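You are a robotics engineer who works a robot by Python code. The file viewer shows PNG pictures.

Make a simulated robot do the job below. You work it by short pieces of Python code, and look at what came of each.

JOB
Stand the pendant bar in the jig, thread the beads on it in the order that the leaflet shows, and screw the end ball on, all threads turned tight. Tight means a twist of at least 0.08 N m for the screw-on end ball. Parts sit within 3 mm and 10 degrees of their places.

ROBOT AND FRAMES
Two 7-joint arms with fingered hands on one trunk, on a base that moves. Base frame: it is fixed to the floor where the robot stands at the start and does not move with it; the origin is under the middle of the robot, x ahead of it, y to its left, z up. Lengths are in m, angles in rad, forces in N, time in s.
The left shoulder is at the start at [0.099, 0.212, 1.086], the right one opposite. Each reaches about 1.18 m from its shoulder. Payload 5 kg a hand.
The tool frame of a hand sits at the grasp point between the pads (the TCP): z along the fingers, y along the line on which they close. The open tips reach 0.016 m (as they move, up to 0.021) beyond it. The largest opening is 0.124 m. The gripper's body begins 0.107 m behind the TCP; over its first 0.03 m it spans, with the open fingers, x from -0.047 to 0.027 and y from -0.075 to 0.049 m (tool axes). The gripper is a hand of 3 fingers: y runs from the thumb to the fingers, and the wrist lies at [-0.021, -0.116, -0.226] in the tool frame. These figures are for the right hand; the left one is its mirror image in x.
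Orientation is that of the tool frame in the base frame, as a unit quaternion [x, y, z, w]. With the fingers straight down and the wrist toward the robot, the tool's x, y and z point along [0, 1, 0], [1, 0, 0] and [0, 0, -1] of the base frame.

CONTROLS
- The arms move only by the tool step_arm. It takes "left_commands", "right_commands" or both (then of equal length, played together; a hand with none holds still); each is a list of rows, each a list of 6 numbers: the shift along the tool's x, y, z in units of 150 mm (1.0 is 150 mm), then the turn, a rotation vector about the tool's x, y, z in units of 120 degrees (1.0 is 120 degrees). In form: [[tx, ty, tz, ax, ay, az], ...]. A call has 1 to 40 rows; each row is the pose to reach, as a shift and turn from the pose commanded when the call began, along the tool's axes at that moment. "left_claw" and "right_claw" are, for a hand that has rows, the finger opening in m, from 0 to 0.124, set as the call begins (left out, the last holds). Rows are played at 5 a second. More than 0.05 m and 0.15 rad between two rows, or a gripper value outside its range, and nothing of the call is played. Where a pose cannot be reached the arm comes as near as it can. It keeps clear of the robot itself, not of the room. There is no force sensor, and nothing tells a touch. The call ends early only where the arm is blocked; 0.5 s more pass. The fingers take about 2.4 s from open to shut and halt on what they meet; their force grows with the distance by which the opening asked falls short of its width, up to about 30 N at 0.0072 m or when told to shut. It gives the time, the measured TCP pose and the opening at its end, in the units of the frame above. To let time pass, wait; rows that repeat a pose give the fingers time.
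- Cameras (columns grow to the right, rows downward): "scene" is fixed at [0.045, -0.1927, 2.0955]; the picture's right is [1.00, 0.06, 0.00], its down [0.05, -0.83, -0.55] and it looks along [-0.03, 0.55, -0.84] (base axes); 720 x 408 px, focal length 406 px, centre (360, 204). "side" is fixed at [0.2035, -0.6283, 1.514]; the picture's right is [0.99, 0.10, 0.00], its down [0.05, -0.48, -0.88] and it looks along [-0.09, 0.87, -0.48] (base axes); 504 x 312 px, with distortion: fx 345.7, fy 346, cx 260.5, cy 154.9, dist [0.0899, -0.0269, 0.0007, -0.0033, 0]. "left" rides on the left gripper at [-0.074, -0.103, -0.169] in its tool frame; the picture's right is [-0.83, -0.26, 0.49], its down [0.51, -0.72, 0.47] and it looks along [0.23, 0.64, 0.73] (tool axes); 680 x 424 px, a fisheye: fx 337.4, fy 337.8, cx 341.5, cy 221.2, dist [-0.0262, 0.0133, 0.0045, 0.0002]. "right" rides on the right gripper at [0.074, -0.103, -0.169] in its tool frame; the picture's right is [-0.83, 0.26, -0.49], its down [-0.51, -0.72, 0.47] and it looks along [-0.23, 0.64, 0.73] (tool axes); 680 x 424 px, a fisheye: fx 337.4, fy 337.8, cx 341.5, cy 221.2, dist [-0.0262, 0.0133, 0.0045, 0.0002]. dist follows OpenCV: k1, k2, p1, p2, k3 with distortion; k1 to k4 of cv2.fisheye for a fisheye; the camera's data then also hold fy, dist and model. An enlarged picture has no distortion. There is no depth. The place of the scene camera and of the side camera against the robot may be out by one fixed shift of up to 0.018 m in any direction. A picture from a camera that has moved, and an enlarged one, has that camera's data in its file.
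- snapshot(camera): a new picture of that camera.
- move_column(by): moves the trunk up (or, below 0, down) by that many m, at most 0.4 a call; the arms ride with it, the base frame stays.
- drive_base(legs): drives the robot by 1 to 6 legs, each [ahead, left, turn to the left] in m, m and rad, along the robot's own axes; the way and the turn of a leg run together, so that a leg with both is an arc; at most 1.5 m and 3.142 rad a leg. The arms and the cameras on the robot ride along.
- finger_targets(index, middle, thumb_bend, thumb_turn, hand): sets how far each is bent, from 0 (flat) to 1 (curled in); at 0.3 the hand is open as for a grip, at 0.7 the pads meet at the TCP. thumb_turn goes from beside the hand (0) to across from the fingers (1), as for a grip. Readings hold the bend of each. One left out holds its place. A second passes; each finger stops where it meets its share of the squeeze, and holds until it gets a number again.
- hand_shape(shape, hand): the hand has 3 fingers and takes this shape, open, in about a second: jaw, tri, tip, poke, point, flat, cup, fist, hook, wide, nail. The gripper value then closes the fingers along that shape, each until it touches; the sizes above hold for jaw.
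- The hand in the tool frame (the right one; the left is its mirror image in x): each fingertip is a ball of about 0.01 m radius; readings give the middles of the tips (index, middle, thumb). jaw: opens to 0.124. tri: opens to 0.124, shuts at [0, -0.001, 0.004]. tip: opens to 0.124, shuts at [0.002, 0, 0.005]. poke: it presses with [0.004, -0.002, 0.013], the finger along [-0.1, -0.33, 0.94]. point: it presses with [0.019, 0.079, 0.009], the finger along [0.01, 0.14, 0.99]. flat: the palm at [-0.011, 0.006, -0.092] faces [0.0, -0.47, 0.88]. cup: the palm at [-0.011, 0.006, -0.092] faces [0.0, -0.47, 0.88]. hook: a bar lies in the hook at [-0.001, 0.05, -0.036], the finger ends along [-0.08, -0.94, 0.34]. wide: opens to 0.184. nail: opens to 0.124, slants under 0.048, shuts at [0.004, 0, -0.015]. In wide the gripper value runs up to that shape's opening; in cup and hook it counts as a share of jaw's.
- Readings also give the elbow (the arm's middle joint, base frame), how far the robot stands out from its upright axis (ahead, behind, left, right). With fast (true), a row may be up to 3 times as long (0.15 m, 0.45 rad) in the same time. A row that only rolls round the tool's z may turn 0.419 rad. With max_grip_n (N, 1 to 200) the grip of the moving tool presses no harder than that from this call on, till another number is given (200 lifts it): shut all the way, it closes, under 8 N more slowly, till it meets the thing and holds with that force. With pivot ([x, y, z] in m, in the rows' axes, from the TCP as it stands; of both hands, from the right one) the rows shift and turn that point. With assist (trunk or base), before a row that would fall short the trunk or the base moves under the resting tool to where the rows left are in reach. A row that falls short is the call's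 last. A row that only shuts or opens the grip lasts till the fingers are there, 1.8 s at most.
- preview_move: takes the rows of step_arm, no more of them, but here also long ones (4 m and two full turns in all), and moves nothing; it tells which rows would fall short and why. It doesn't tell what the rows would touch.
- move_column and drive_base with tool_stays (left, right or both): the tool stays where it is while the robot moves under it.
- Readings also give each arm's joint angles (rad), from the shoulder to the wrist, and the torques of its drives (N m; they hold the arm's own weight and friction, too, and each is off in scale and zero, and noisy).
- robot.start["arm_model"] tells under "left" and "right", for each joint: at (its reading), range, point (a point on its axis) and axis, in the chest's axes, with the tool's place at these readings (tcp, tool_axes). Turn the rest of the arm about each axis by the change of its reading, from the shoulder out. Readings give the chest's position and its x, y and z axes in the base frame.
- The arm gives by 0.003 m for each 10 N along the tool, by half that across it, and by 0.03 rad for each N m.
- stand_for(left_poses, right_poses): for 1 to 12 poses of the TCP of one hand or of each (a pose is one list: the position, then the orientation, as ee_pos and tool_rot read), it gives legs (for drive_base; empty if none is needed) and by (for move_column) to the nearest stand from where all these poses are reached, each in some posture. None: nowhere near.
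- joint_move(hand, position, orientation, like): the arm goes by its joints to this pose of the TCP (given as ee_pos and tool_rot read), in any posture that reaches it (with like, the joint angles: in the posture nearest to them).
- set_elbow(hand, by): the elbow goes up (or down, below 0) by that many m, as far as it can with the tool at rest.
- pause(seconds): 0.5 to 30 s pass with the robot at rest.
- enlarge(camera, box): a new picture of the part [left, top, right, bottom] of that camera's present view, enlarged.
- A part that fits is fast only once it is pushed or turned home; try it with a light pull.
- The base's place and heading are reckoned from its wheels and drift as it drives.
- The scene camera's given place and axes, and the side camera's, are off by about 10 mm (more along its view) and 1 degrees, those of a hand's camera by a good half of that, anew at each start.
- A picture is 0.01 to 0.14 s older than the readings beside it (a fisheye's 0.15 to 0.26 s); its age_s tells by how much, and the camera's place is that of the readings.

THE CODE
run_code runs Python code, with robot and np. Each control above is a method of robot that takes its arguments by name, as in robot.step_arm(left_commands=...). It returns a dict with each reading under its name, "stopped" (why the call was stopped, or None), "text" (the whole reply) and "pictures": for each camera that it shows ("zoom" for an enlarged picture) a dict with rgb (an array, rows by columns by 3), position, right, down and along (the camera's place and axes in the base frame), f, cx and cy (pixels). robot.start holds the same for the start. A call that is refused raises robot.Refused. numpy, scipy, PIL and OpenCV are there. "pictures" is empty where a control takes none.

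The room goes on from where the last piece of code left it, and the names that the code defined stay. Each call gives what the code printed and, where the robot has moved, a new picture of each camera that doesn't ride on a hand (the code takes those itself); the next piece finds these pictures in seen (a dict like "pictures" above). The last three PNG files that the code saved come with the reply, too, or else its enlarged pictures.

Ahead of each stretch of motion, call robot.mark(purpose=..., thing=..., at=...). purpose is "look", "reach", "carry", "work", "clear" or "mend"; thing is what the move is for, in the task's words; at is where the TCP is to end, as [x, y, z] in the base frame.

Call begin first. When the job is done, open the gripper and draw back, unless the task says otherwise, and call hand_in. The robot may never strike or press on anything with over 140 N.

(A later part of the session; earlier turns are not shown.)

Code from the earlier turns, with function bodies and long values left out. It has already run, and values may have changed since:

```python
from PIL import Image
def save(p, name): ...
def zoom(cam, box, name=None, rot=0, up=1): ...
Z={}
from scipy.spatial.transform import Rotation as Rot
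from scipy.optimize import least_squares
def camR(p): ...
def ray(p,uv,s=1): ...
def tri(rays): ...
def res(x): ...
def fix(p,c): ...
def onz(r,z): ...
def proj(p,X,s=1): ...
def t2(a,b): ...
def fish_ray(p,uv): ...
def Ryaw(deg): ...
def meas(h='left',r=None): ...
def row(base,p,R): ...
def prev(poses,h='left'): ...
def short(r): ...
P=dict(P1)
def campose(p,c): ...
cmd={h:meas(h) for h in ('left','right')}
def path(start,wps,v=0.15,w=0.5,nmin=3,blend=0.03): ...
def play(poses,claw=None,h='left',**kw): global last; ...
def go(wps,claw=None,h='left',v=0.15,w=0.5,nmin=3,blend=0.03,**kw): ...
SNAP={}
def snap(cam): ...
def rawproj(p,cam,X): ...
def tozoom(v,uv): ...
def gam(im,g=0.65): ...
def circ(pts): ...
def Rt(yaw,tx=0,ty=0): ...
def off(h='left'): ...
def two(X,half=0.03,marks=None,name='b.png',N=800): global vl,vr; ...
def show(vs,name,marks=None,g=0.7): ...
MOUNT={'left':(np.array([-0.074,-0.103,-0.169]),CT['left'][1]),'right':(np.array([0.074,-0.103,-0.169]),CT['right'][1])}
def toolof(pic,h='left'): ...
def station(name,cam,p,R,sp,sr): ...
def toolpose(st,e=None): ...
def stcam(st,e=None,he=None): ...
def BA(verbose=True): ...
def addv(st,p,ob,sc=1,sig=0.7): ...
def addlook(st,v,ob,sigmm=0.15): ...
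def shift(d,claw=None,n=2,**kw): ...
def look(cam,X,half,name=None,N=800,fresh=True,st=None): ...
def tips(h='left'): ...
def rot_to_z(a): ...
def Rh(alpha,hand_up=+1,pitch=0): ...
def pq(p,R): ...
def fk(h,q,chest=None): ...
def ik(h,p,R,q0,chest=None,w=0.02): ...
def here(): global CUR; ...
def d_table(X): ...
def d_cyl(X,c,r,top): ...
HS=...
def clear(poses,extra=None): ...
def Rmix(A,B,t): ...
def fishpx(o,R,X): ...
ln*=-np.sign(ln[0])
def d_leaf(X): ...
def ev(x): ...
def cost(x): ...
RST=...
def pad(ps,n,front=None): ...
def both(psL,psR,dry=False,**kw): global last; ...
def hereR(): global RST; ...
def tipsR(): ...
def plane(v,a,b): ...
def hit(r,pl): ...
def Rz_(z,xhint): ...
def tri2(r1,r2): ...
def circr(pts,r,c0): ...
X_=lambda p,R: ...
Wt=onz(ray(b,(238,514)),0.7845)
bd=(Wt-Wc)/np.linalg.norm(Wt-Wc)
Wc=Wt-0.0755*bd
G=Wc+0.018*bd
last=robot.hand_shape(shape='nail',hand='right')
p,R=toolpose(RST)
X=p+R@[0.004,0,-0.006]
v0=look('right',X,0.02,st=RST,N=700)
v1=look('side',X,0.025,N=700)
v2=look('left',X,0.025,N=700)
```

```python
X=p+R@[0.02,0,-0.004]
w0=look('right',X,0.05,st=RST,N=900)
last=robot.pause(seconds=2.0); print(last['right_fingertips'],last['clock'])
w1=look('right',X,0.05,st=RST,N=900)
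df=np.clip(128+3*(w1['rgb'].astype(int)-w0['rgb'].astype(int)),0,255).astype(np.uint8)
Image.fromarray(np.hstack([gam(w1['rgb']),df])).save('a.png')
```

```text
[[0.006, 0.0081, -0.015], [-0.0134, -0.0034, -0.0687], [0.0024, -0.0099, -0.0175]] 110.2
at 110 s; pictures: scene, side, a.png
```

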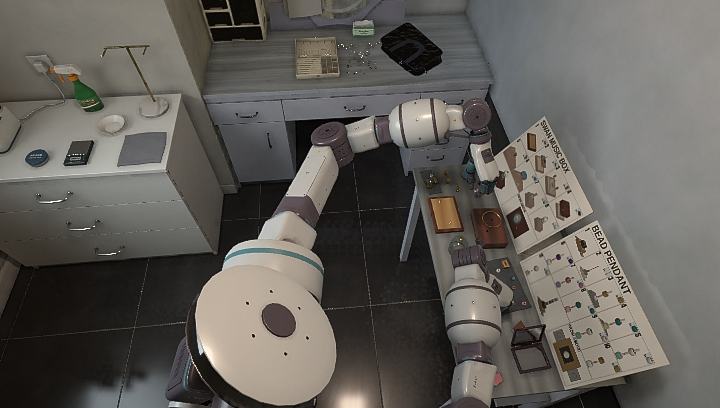

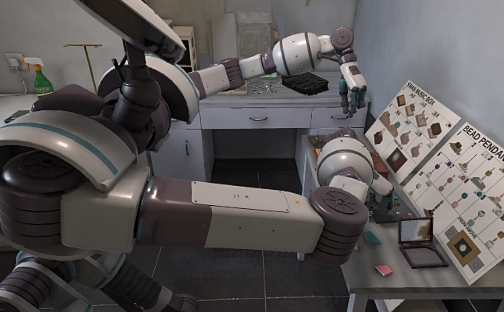

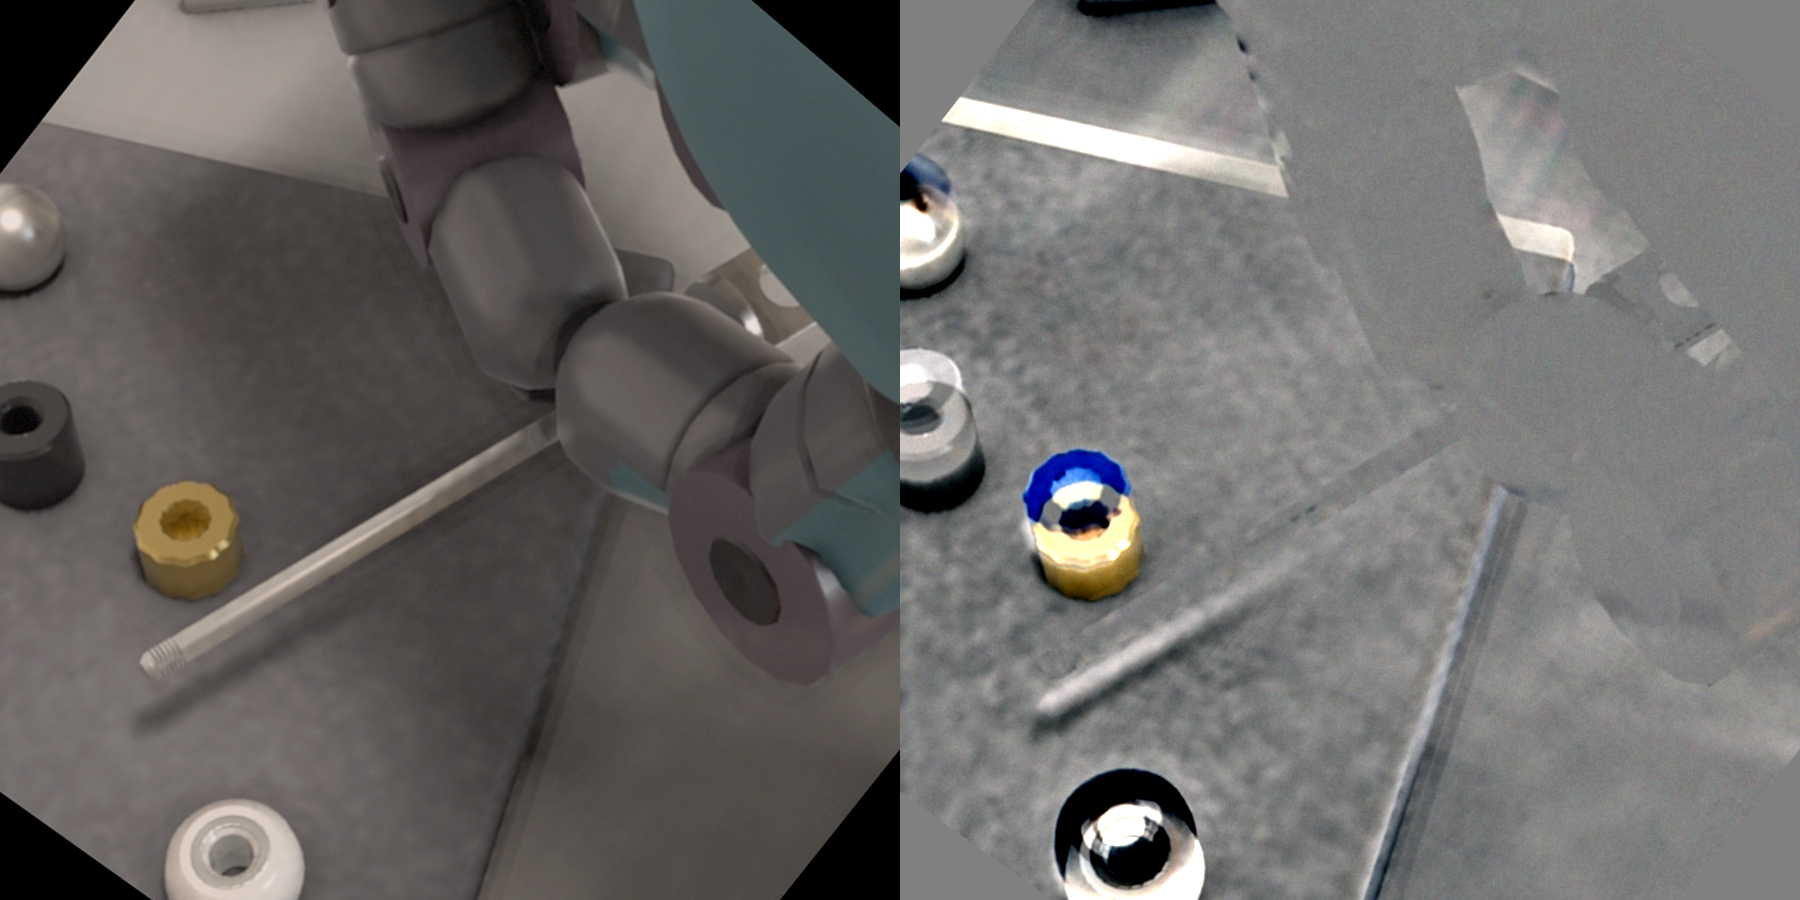

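```python
hereR(); here()
p,R=toolpose(RST); X=p+R@[0.012,0,-0.004]
v0=look('right',X,0.055,st=RST,N=800); v1=look('side',X,0.055,N=800); v2=look('left',X,0.055,N=800); show([v0,v1],'a.png',g=0.6); show([v2],'b.png',g=0.6)
```

```text
R48 tool at [0.4683 0.3017 0.7967] read-cmd [ 2.1623 -1.2178 -0.4344]
L49 tool at [0.3992 0.5998 1.0196] read-cmd [ 0.2489 -0.1514 -1.5835]
at 110 s; pictures: a.png, b.png
```

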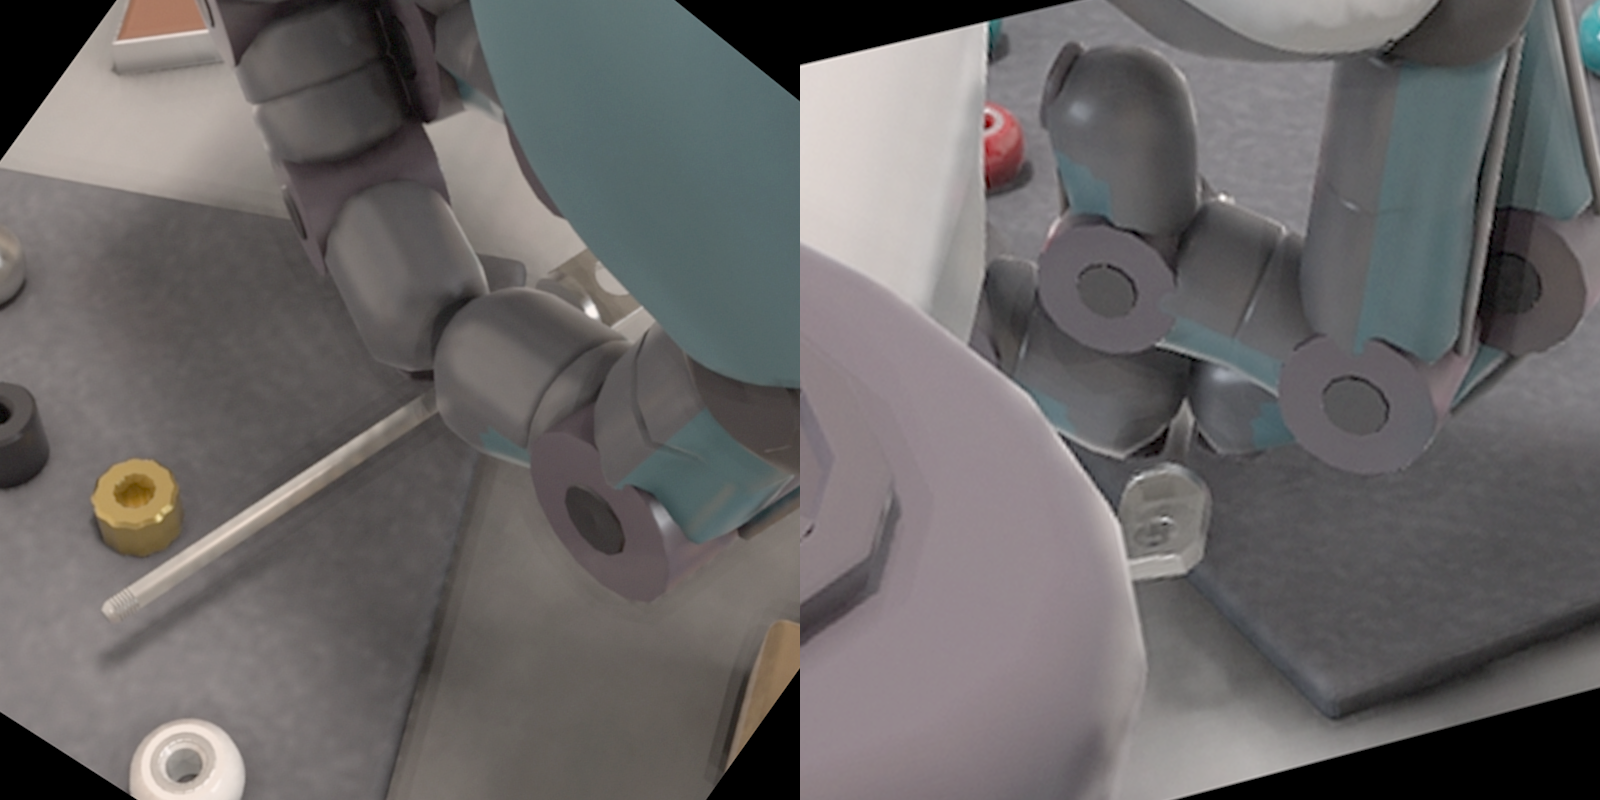

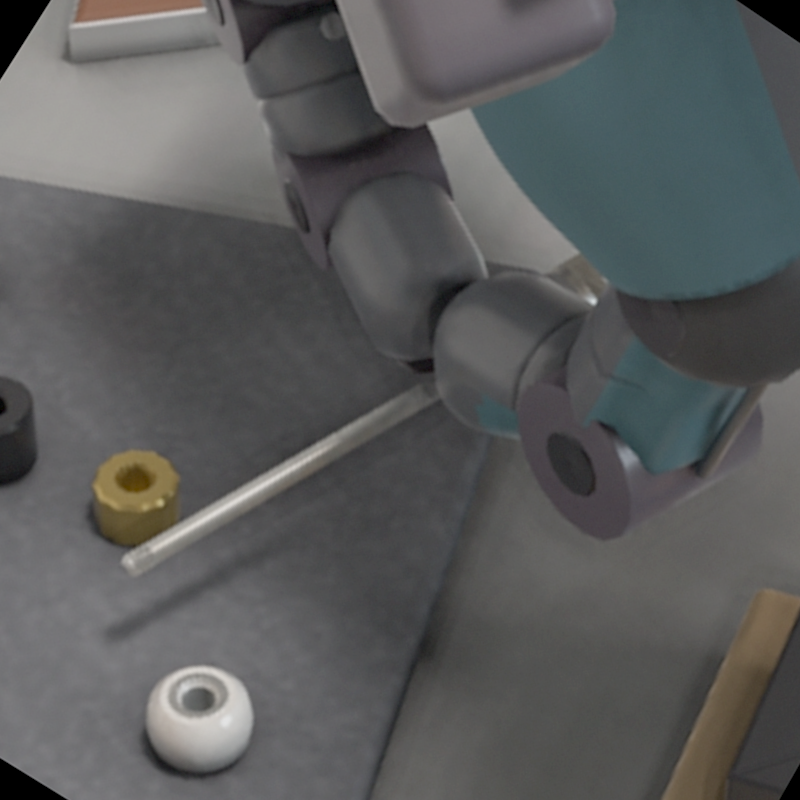

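```python
p,R=toolpose(RST)
tipw=tri([ray(v1,(424,197)),ray(v2,(128,565)),ray(v0,(107,612))]); 
colw=hit(ray(v1,(365,502)),plane(v0,(107,612),(435,400)))
ax=(tipw-colw); print(tipw,colw,np.linalg.norm(ax)); ax/=np.linalg.norm(ax)
axT=R.T@ax; colT=R.T@(colw-p); print('axis in tool',axT,'collar in tool',colT*1000,'tip',R.T@(tipw-p)*1000)
# tab's end edge in the side view
endw=colw-0.016*ax; ple=(endw,ax)
ea=hit(ray(v1,(333,568)),ple); eb=hit(ray(v1,(385,563)),ple); wv=(eb-ea)/np.linalg.norm(eb-ea); print('tab width dir in tool',R.T@wv,np.linalg.norm(eb-ea))
wT=R.T@wv
def Rbar(axT,wT,slot_az):
    A_=np.array([axT,wT-axT*(wT@axT),np.zeros(3)]); A_[1]/=np.linalg.norm(A_[1]); A_[2]=np.cross(A_[0],A_[1])
    w=np.array([np.cos(np.radians(slot_az)),np.sin(np.radians(slot_az)),0]); B_=np.array([[0,0,1.],w,np.cross([0,0,1.],w)])
    return B_.T@A_
Rins=Rbar(axT,wT,-81.7); print(Rins,'alpha',np.degrees(np.arctan2(Rins[1,2],Rins[0,2])))
SL=np.mean([P['j%d'%i] for i in (1,2,3,4)],0)
endT=colT-0.016*axT
phov=SL+[0,0,0.012]-Rins@endT; print(SL,phov)
HRn=HS*[-1,1,1,1]; HRn=np.vstack([HRn,[[-0.014,0.045,-0.035,0.014],[-0.013,0.015,-0.035,0.013]]])
def clearR(poses):
    out={}
    S_=np.vstack([HRn,[np.r_[endT,0.004],np.r_[colT+0.076*axT,0.002]]])
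    for i,(p,R) in enumerate(poses):
        X=p+S_[:,:3]@R.T
        for nm,d in (('table',d_table(X)),('dome',d_cyl(X,[0.384,0.503],0.036,0.87)),('jig',d_cyl(X,SL[:2],0.019,0.809)),('jigbase',d_cyl(X,SL[:2],0.036,0.794))):
            d=d-S_[:,3]; k=d.argmin()
            if nm not in out or d[k]<out[nm][0]: out[nm]=(round(float(d[k]),3),i,int(k))
    return out
p0,Rc0=cmd['right']
wps=[(p0+[-0.005,0,0.045],Rmix(Rc0,Rins,0.1)),([0.43,0.33,0.875],Rmix(Rc0,Rins,0.6)),(phov+[0,0,0.012],Rins),(phov,Rins)]
psR=path(cmd['right'],wps,0.07,0.38,3,0.02); print(len(psR),clearR(psR)); print('seated',clearR([(phov-[0,0,0.026],Rins)]))
print(short(prev(psR[::2]+[(phov-[0,0,0.026],Rins)],'right')))
# left observer
pl0,Rl0=cmd['left']; Jc=SL+[0,0,0.01]
XR=np.vstack([p+HRn[:,:3]@R.T for p,R in psR[-12::3]])
def evL(x):
    p=x[:3]; R=Rot.from_rotvec(x[3:]).as_matrix()@Rl0; o=p+R@MOUNT['left'][0]; Rc=R@MOUNT['left'][1]
    d=Jc-o; az=np.degrees(np.arctan2(d[1],d[0])); el=np.degrees(np.arctan2(-d[2],np.hypot(d[0],d[1])))
    uv=fishpx(o,Rc,[[0.394,0.34,0.79],[0.394,0.34,0.92]])
    X=p+HS[:,:3]@R.T
    swan=(X-np.array([0.6075,0.4976,0.78]))@ln
    cl=np.min([d_table(X)-0.045,swan,d_cyl(X,[0.384,0.503],0.036,0.87),np.linalg.norm(X[:,None]-XR[None],axis=2).min(1)-0.07],0)-HS[:,3]
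    return p,R,o,az,el,np.linalg.norm(d),uv,cl
def costL(x):
    p,R,o,az,el,L,uv,cl=evL(x); pos=lambda a:np.maximum(a,0)
    return np.r_[(az+125)/7,(el-28)/5,(L-0.3)/0.08,x[3:]/0.6,pos(400-uv[:,0])/8,pos(45-uv[:,1])/5,pos(uv[:,1]-380)/5,pos(np.hypot(uv[:,0]-341,uv[:,1]-221)-320)/5,pos(0.035-cl)/0.003]
s_=least_squares(costL,np.r_[0.5,0.47,0.9,Rot.from_euler('z',-20,degrees=True).as_rotvec()])
pO,RO,oO,az,el,L,uv,cl=evL(s_.x); print(pO,RO,oO,az,el,L,uv,cl.min(),np.degrees(np.linalg.norm(s_.x[3:])))
psL=path(cmd['left'],[(pO+[0,0.05,0.05],Rmix(Rl0,RO,0.7)),(pO,RO)],0.1,0.4,len(psR),0.05)
both(psL,psR,dry=True)
```

```text
[0.4905 0.3579 0.8008] [0.4634 0.2918 0.8   ] 0.07142402732267894
axis in tool [ 0.9902 -0.1388 -0.0166] collar in tool [-11.066    0.7884  -3.2499] tip [59.6566 -9.1268 -4.4328]
tab width dir in tool [ 0.1338  0.9754 -0.1754] 0.00714327514061576
[[ 0.0594  0.3105  0.9487]
 [-0.1266 -0.9404  0.3157]
 [ 0.9902 -0.1388 -0.0166]] alpha 18.40521493155096
[0.3941 0.3407 0.8087] [0.3976 0.3411 0.8478]
35 {'table': (0.018, 0, 17), 'dome': (0.087, 0, 14), 'jig': (0.008, 34, 17), 'jigbase': (0.018, 34, 6)}
seated {'table': (-0.002, 0, 5), 'dome': (0.091, 0, 7), 'jig': (-0.018, 0, 17), 'jigbase': (-0.003, 0, 17)}
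every row is in reach
[0.6244 0.4005 0.8719] [[ 0.9736  0.2104  0.0889]
 [ 0.2267 -0.8425 -0.4887]
 [-0.0279  0.4959 -0.8679]] [0.5156 0.5531 0.9696] -119.78367858226322 31.648562232573333 0.28745204280873704 [[645.3837 207.1435]
 [608.2315  44.8402]] 0.03477118251024991 33.939666721164045
every row is in reach
left fingertips at the last pose, as now bent (base frame): [[0.624, 0.383, 0.875], [0.63, 0.433, 0.918], [0.62, 0.412, 0.86]]
right fingertips at the last pose, as now bent (base frame): [[0.386, 0.328, 0.853], [0.33, 0.325, 0.836], [0.379, 0.345, 0.852]]
at 110 s; pictures: scene, side
```

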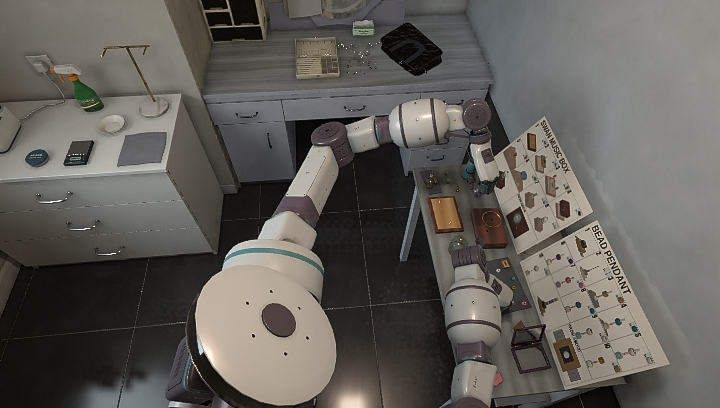

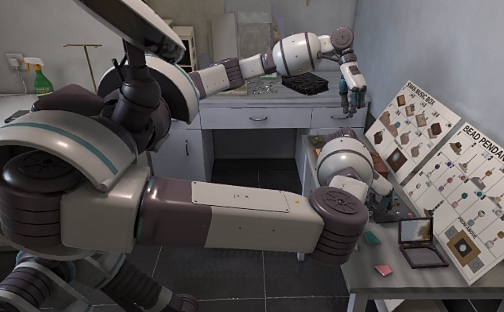

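```python
colT=R.T@(tipw-0.076*ax-p) if False else (toolpose(RST)[1].T@(tipw-0.076*ax-toolpose(RST)[0])); endT=colT-0.016*axT; print(colT*1000)
phov=SL+[0,0,0.010]-Rins@endT
wps=[(p0+[-0.005,0,0.045],Rmix(Rc0,Rins,0.1)),([0.43,0.33,0.875],Rmix(Rc0,Rins,0.6)),(phov+[0,0,0.012],Rins),(phov,Rins)]
psR=path(cmd['right'],wps,0.07,0.38,3,0.02); print(len(psR),clearR(psR))
def costL(x):
    p,R,o,az,el,L,uv,cl=evL(x); pos=lambda a:np.maximum(a,0)
    return np.r_[(az+120)/7,(el-30)/5,(L-0.3)/0.08,x[3:]/0.6,pos(400-uv[:,0])/8,pos(45-uv[:,1])/5,pos(uv[:,1]-380)/5,pos(np.hypot(uv[:,0]-341,uv[:,1]-221)-310)/5,pos(0.055-cl)/0.003]
s_=least_squares(costL,s_.x); pO,RO,oO,az,el,L,uv,cl=evL(s_.x); print(pO,oO,az,el,L,uv,cl.min())
psL=path(cmd['left'],[(pO+[-0.03,0.07,0.06],Rmix(Rl0,RO,0.7)),(pO,RO)],0.1,0.4,len(psR),0.05)
print('leaflets',min((((p+HS[:,:3]@R.T)-np.array([0.6075,0.4976,0.78]))@ln-HS[:,3]).min() for p,R in psL),clear(psL))
print('hands apart',min((np.linalg.norm((a[0]+HS[:,:3]@a[1].T)[:,None]-(b_[0]+HRn[:,:3]@b_[1].T)[None],axis=2)-HS[:,3:4]-HRn[None,:,3]).min() for a,b_ in zip(psL,psR)))
robot.mark(purpose='mend',thing='pendant bar',at=[float(x) for x in phov])
n=len(psR)+2
if both(pad(psL,n),pad(psR,n)):
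    here(); hereR()
    X=SL+[0,0,0.04]
    vl=look('left',X,0.065); vs=look('side',X,0.065); vr=look('right',X,0.065,st=RST); vc=look('scene',X,0.065)
    mk=[P['j%d'%i] for i in (1,2,3,4)]
    show([vl,vs],'a.png',mk); show([vr,vc],'b.png',mk)
```

```text
[-15.597    1.4237  -3.1742]
35 {'table': (0.018, 0, 17), 'dome': (0.087, 0, 14), 'jig': (0.006, 34, 17), 'jigbase': (0.02, 34, 6)}
[0.6085 0.417  0.8873] [0.498  0.5673 0.9865] -114.6419220465647 33.948979385429475 0.3004786136019849 [[623.9131 215.9881]
 [587.0948  67.6665]] 0.05474874066041889
leaflets 0.05474874066041889 {'table': (0.1, 34, 7), 'dome': (0.124, 34, 14), 'mirror': (0.15, 34, 2), 'jig': (0.213, 34, 1)}
hands apart 0.098945158949194
left t 117.8 None [0.6079 0.4143 0.8865] [-0.5942 -2.6595 -0.8135] 0.0123 [[-0.0031, 0.0162, 0.0049], [0.0129, -0.004, -0.0561], [0.0001, -0.0173, 0.0047]]
right t 117.8 None [0.3954 0.342  0.8497] [-2.1809  0.9257 -0.6349] 0.0 [[0.0071, 0.0074, -0.015], [-0.0134, -0.0034, -0.0687], [0.0024, -0.0099, -0.0175]]
L50 tool at [0.6069 0.4155 0.8874] read-cmd [-1.4696 -2.7525 -0.6534]
R51 tool at [0.3965 0.3417 0.8499] read-cmd [-1.7002  1.0181 -0.6084]
at 118 s; pictures: scene, side, a.png, b.png
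```

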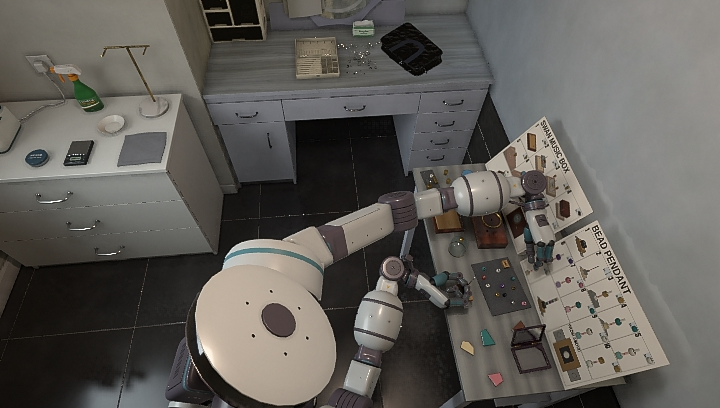

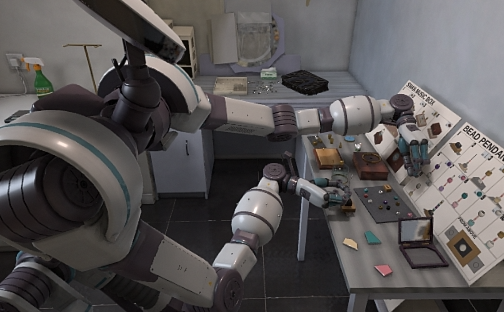

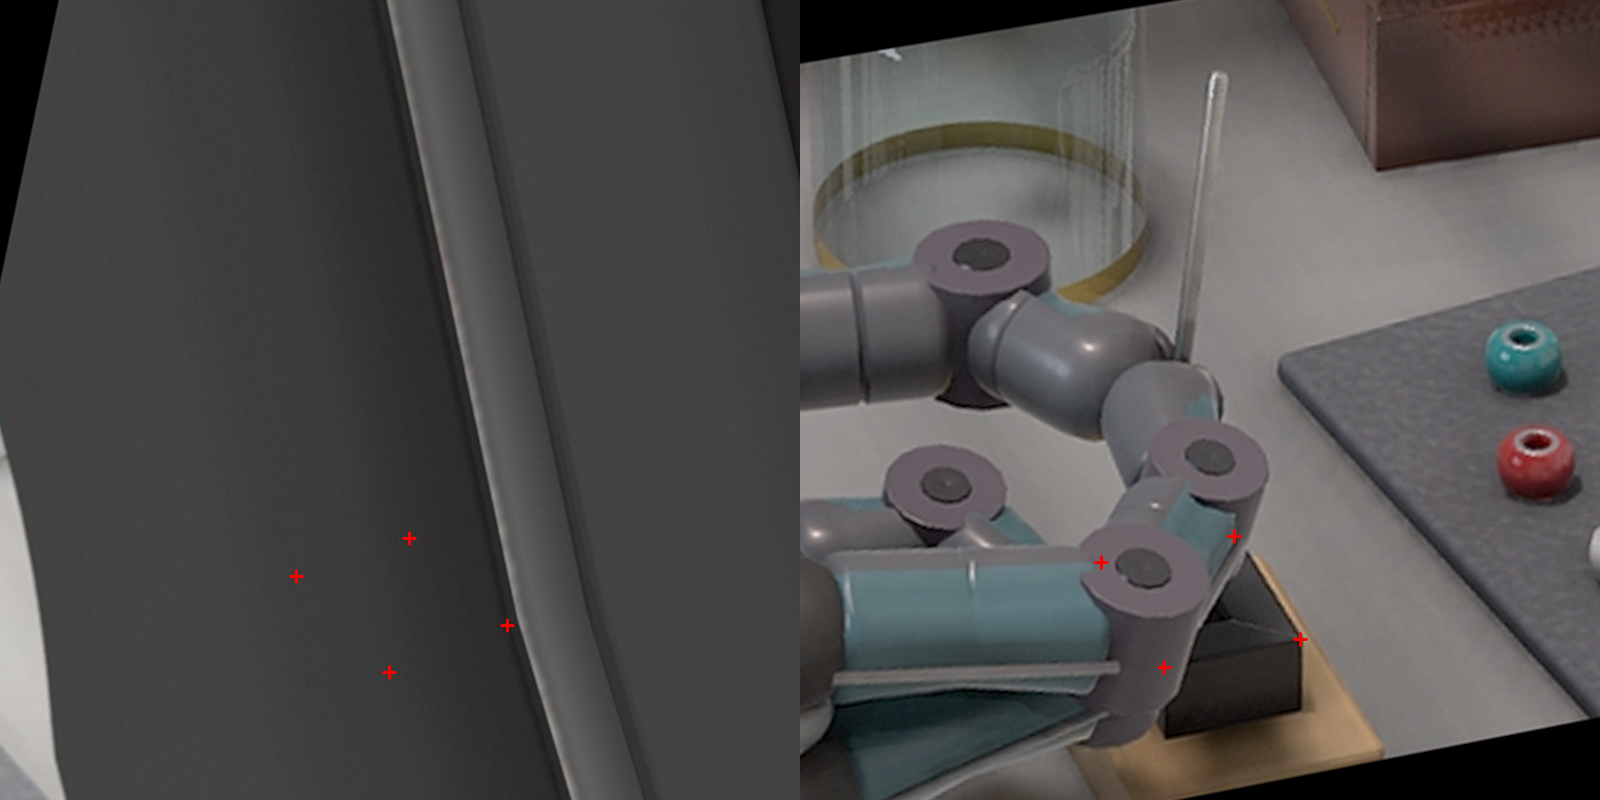

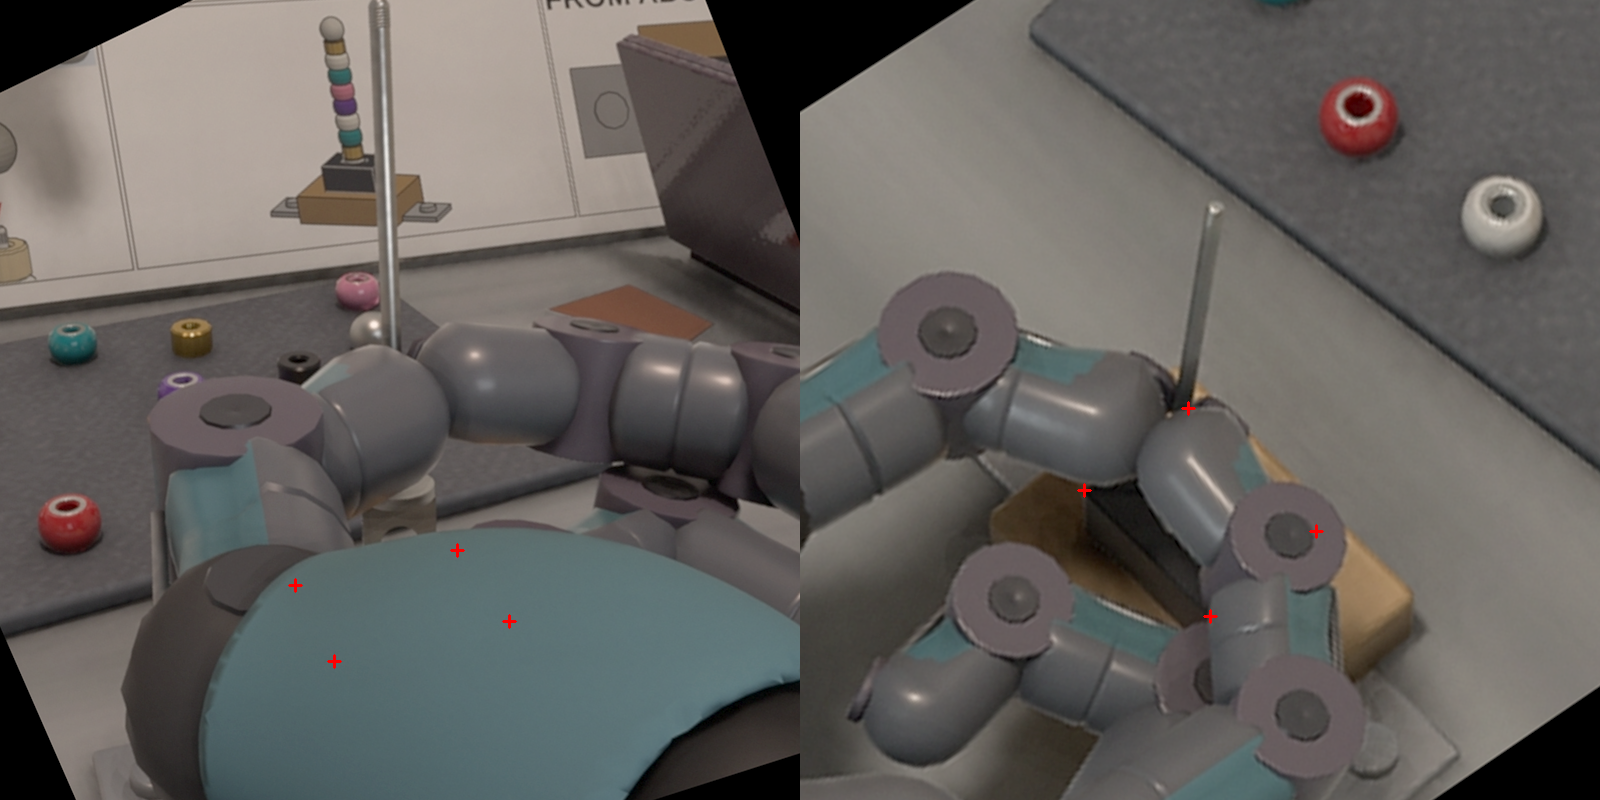

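```python
Image.fromarray(gam(SNAP['left']['rgb'])).resize((1360,848),Image.BICUBIC).save('a.png')
print(last['left_joint angles'],last['left_elbow']); print(fk('left',last['left_joint angles'])[2]); print(stcam(CUR)[0])
```

```text
[1.497, 0.737, -0.476, 0.857, -1.182, 1.587, 1.726] [0.1543, 0.5205, 0.9984]
[[-0.1655  0.1289  1.181 ]
 [-0.1651  0.2127  1.181 ]
 [-0.0781  0.3088  1.1194]
 [ 0.1524  0.5206  0.9952]
 [ 0.2886  0.5721  0.9892]
 [ 0.5814  0.626   1.0287]
 [ 0.5925  0.5771  1.0062]]
[0.4946 0.5724 0.9901]
at 118 s; pictures: a.png
```

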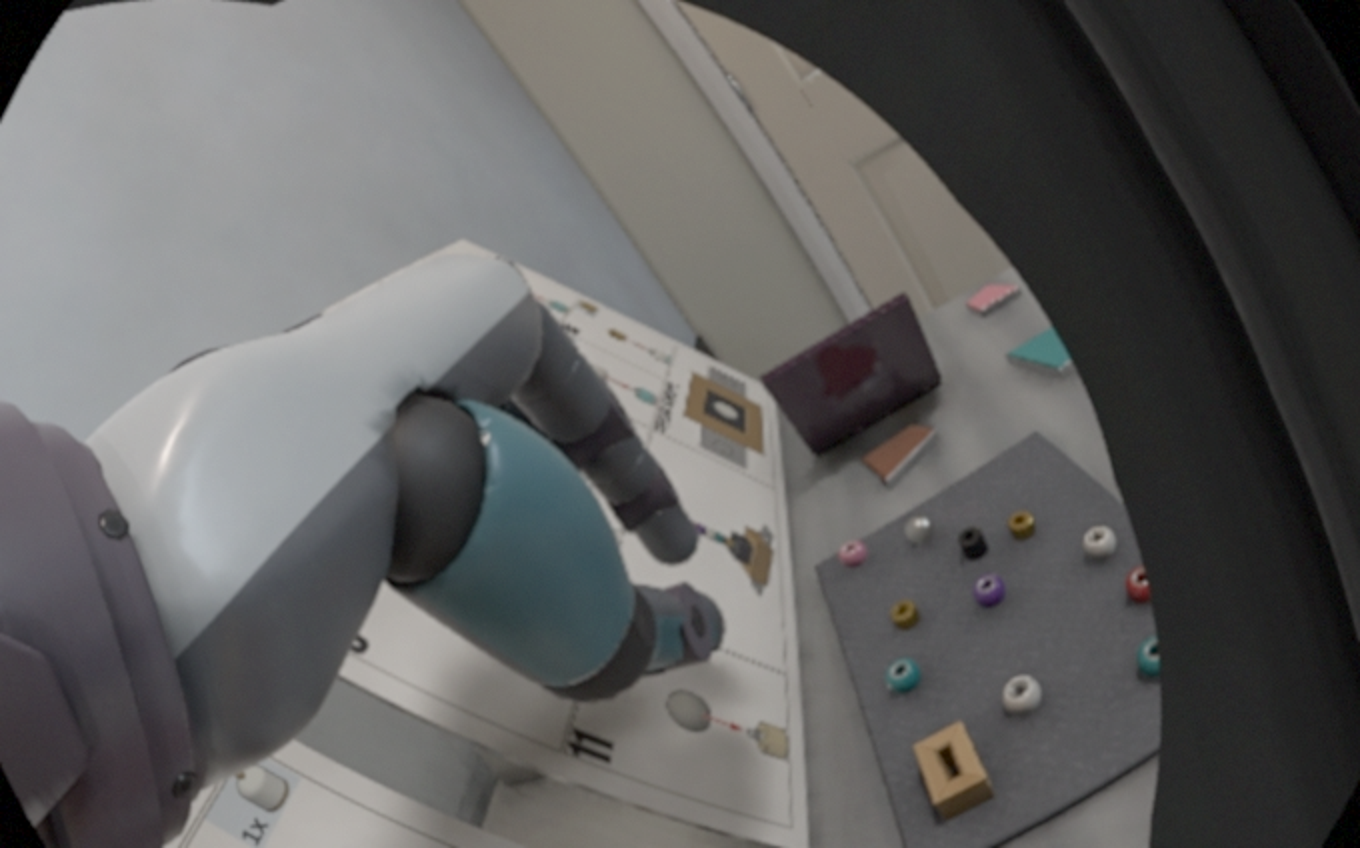

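```python
robot.mark(purpose='look',thing='jig',at=[float(x) for x in cmd['left'][0]])
last=robot.set_elbow(hand='left',by=0.17); print(last['left_elbow'],last['left_ee_pos'],last['right_ee_pos'],last['stopped'],last['left_joint angles'])
here(); hereR()
Image.fromarray(gam(SNAP['left']['rgb'])).save('b.png')
X=SL+[0,0,0.045]
vl=look('left',X,0.06); vl2=look('left',SL+[0,0,0.01],0.025); show([vl,vl2],'a.png',mk)
```

```text
[0.1638, 0.5626, 1.1579] [0.6079, 0.4142, 0.8864] [0.3957, 0.342, 0.8497] None [2.107, 0.89, -1.99, 0.862, -0.079, 1.302, 1.344]
L52 tool at [0.6069 0.4154 0.8874] read-cmd [-1.4549 -2.8765 -0.7214]
R53 tool at [0.3967 0.3417 0.8499] read-cmd [-1.4063  0.9884 -0.5901]
at 121 s; pictures: scene, side, b.png, a.png
```

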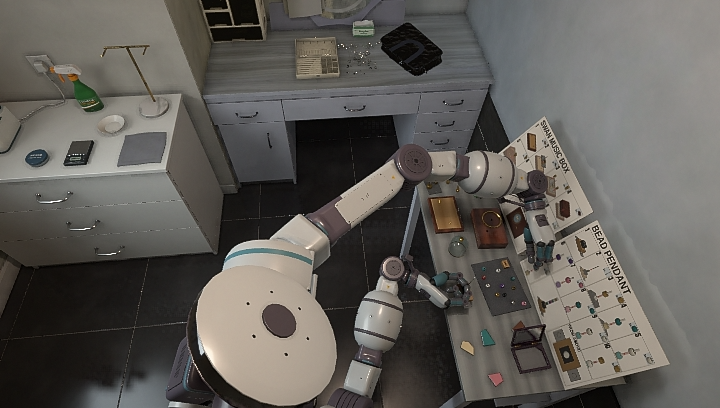

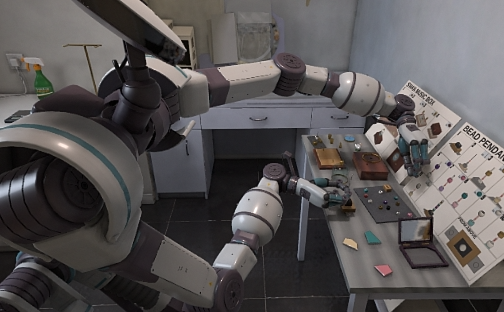

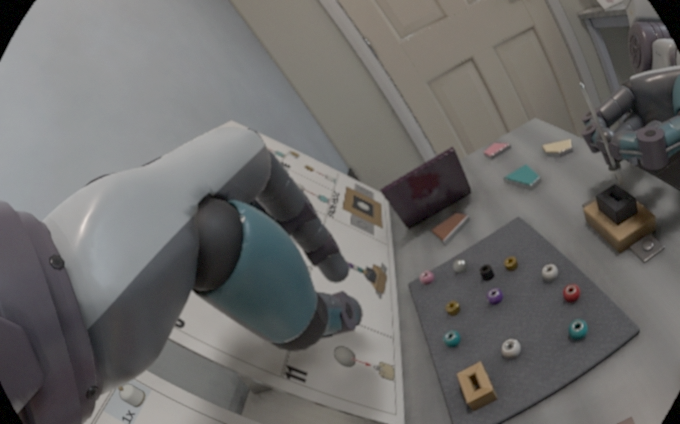

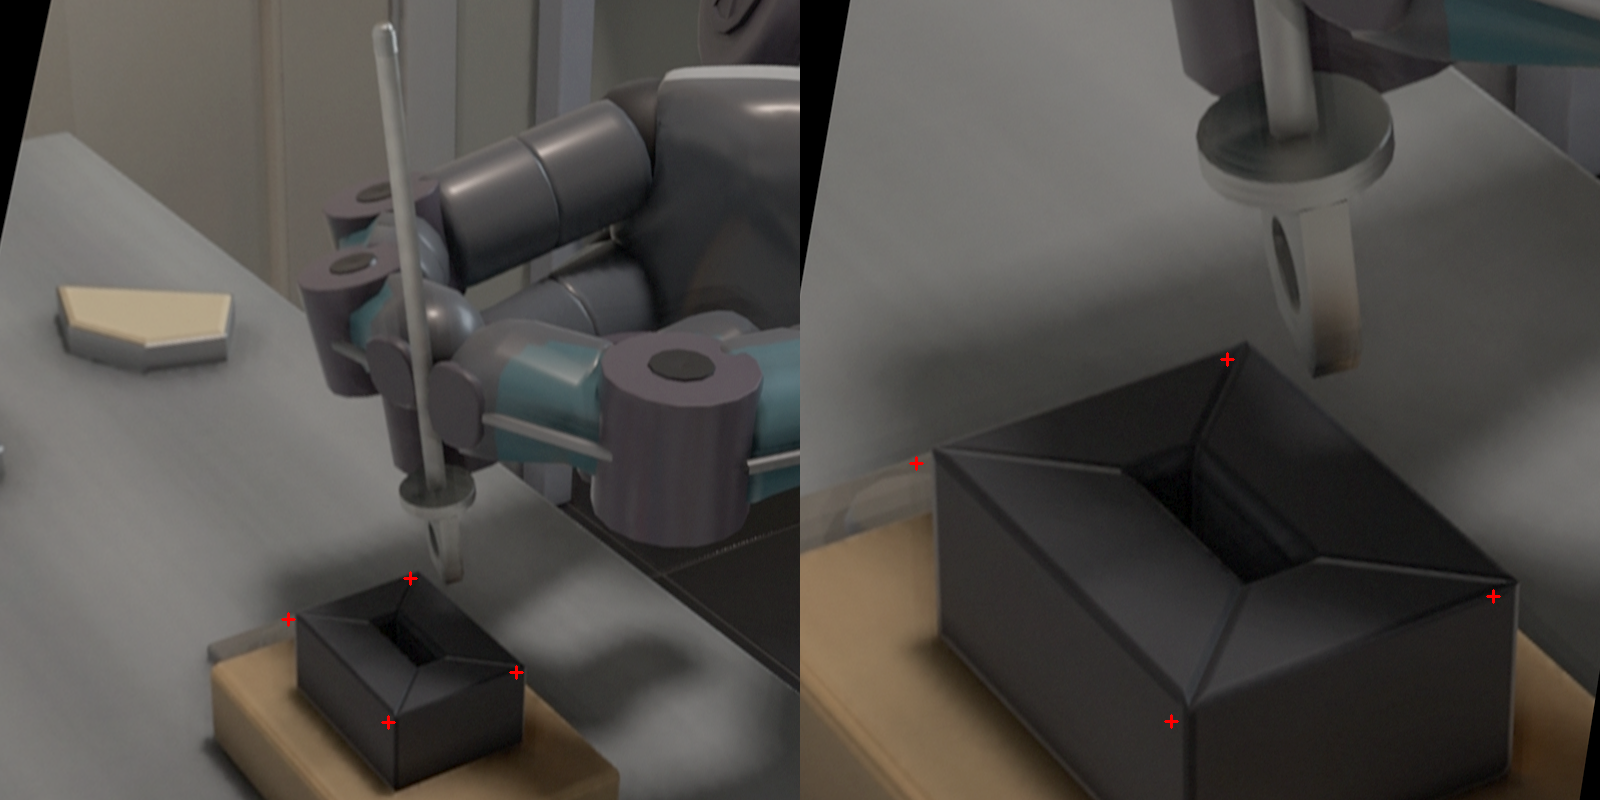

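```python
X=SL+[0,0,0.06]
vs=look('side',X,0.06); vc=look('scene',X,0.06); vr=look('right',X,0.06,st=RST)
show([vs,vc],'a.png',g=0.6)
vl3=look('left',SL+[-0.003,0.002,0.02],0.014); show([vr,vl3],'b.png',g=0.55)
Z['l7']=zoom('left',[400,170,670,420],'c.png',up=1.7)
```

```text
at 121 s; pictures: a.png, b.png, c.png
```

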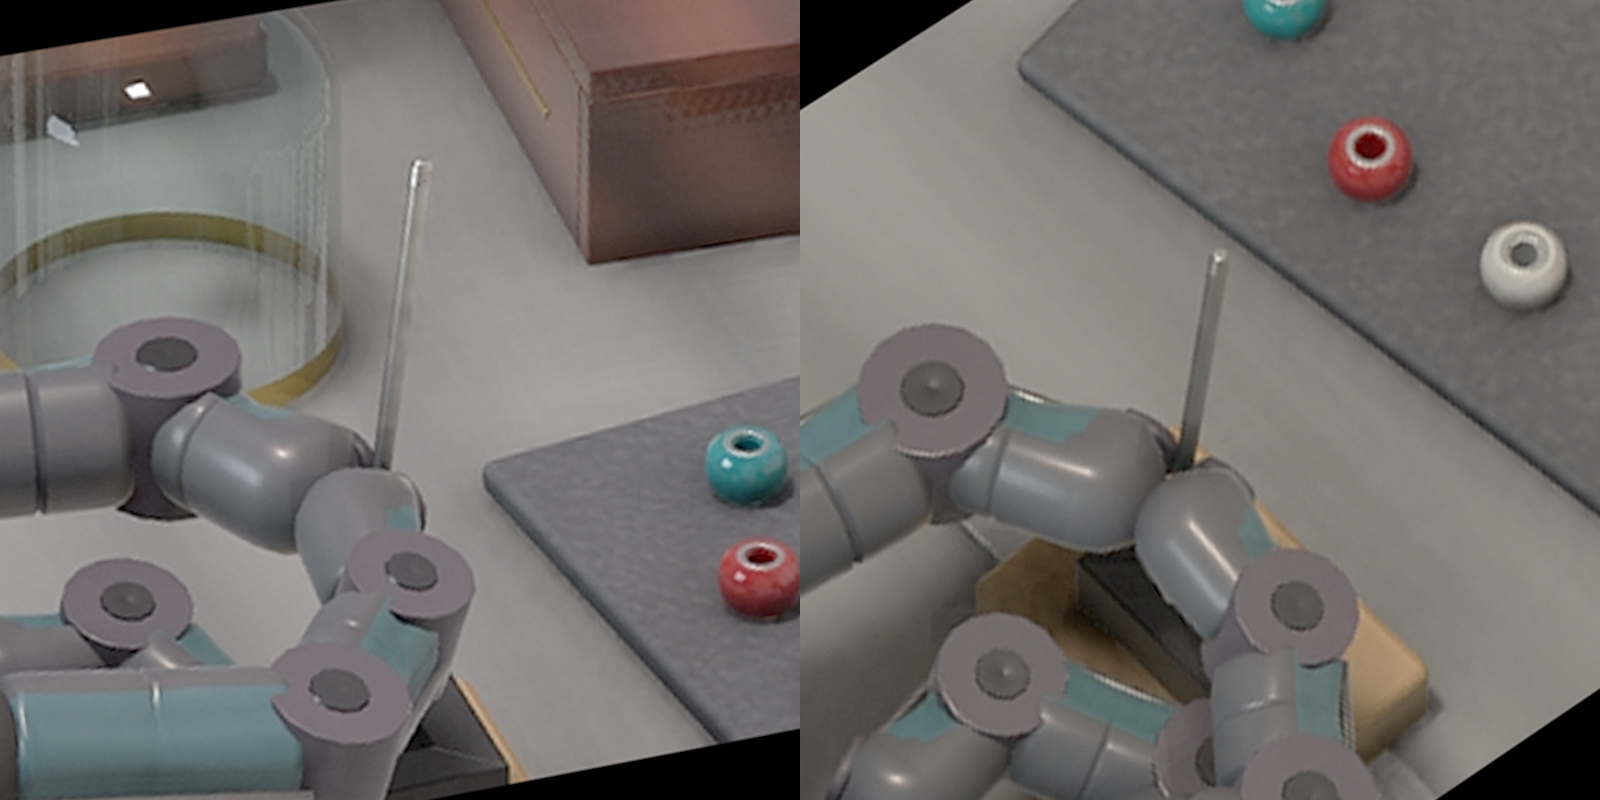

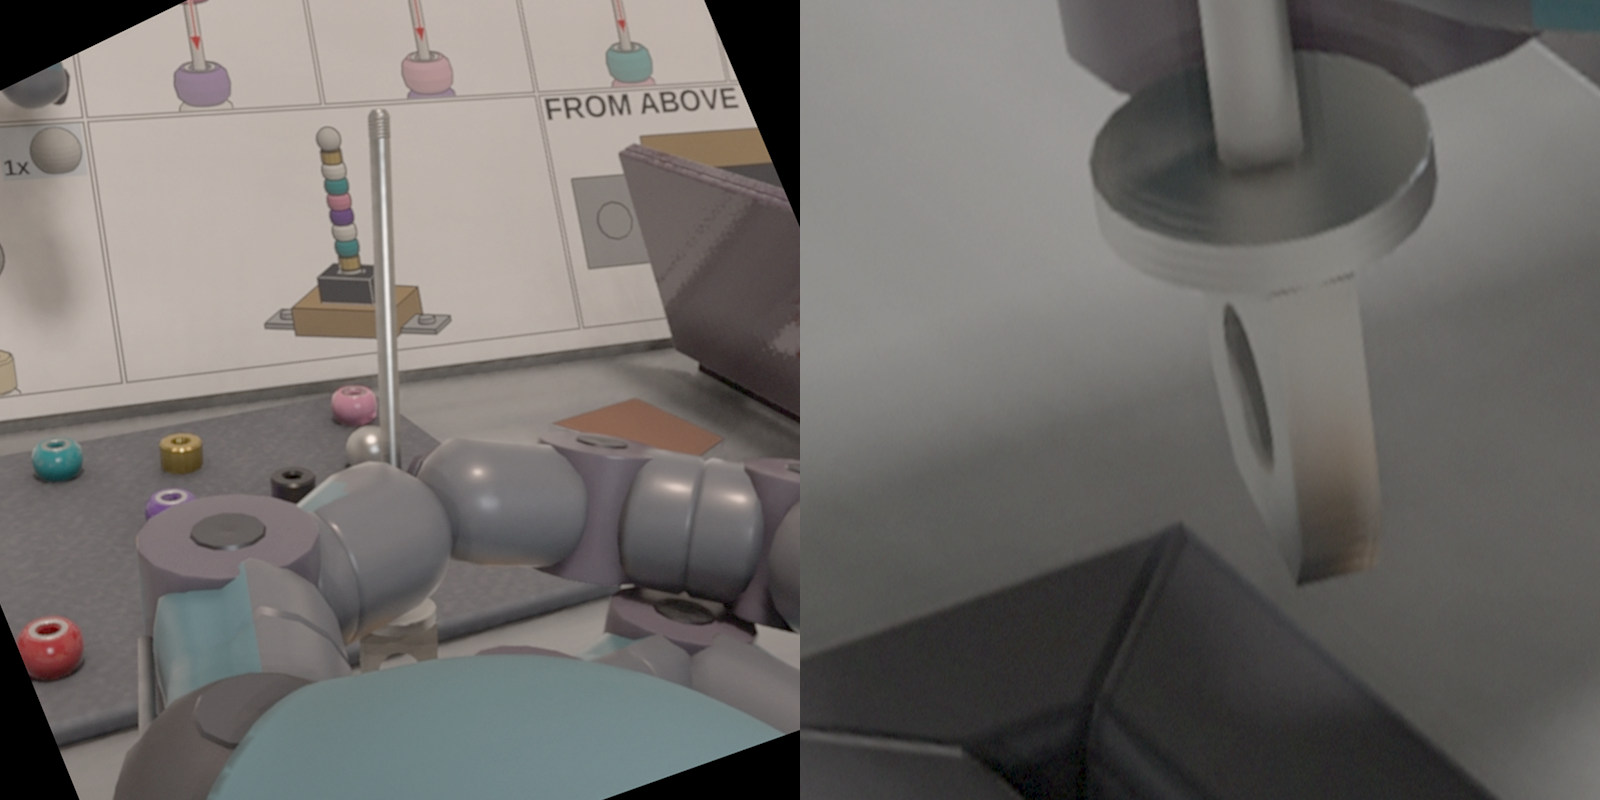

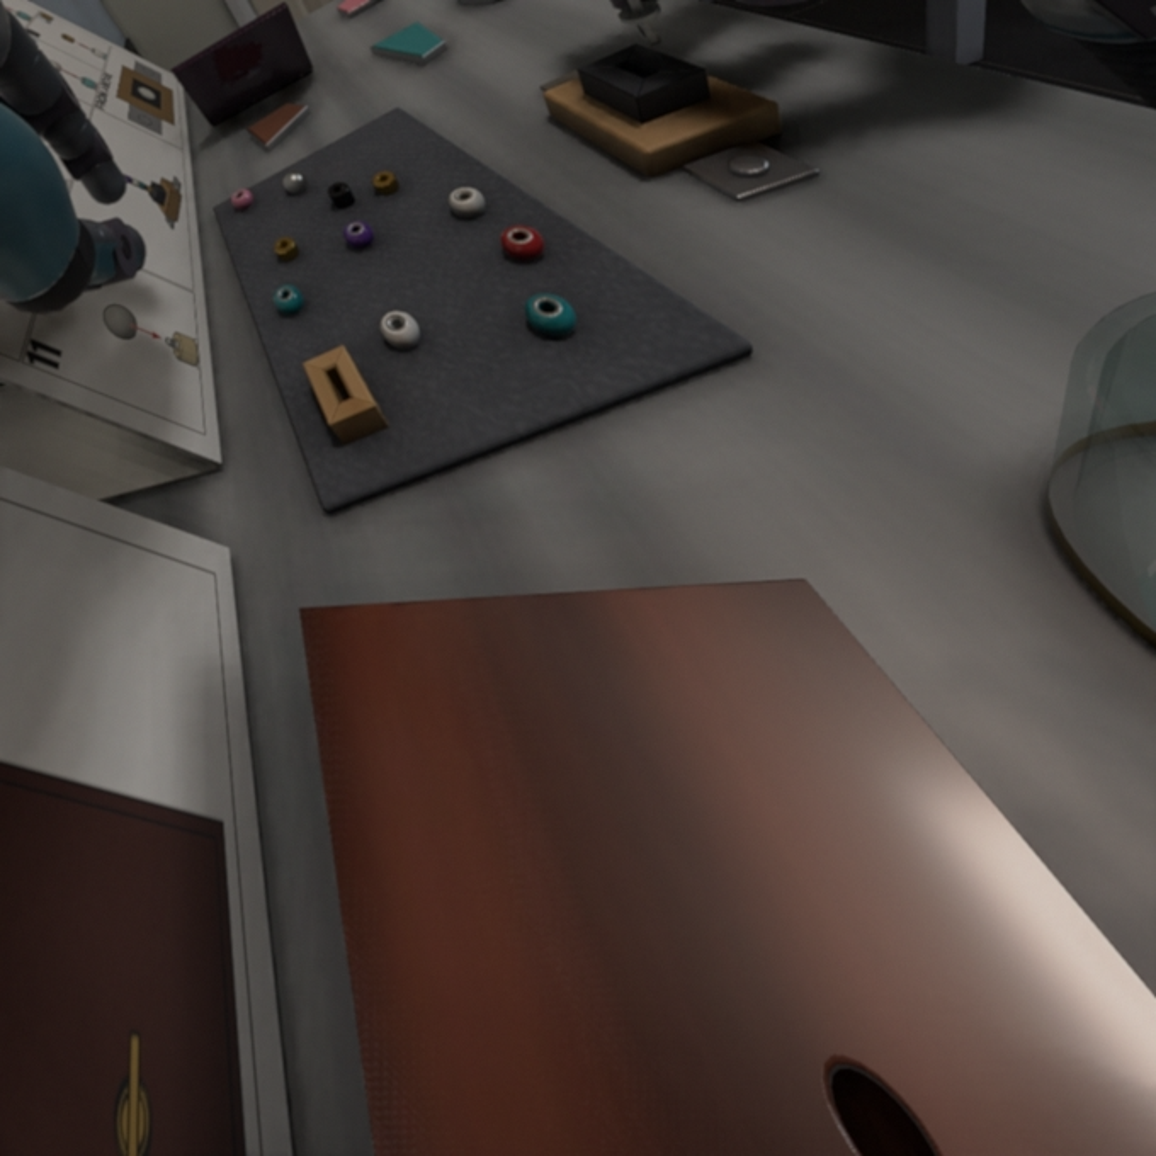

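```python
ws=look('side',[0.5,0.36,0.79],0.125,N=1000); wc=look('scene',[0.5,0.36,0.79],0.135,N=1000); show([ws],'a.png'); show([wc],'b.png')
```

```text
at 121 s; pictures: a.png, b.png
```

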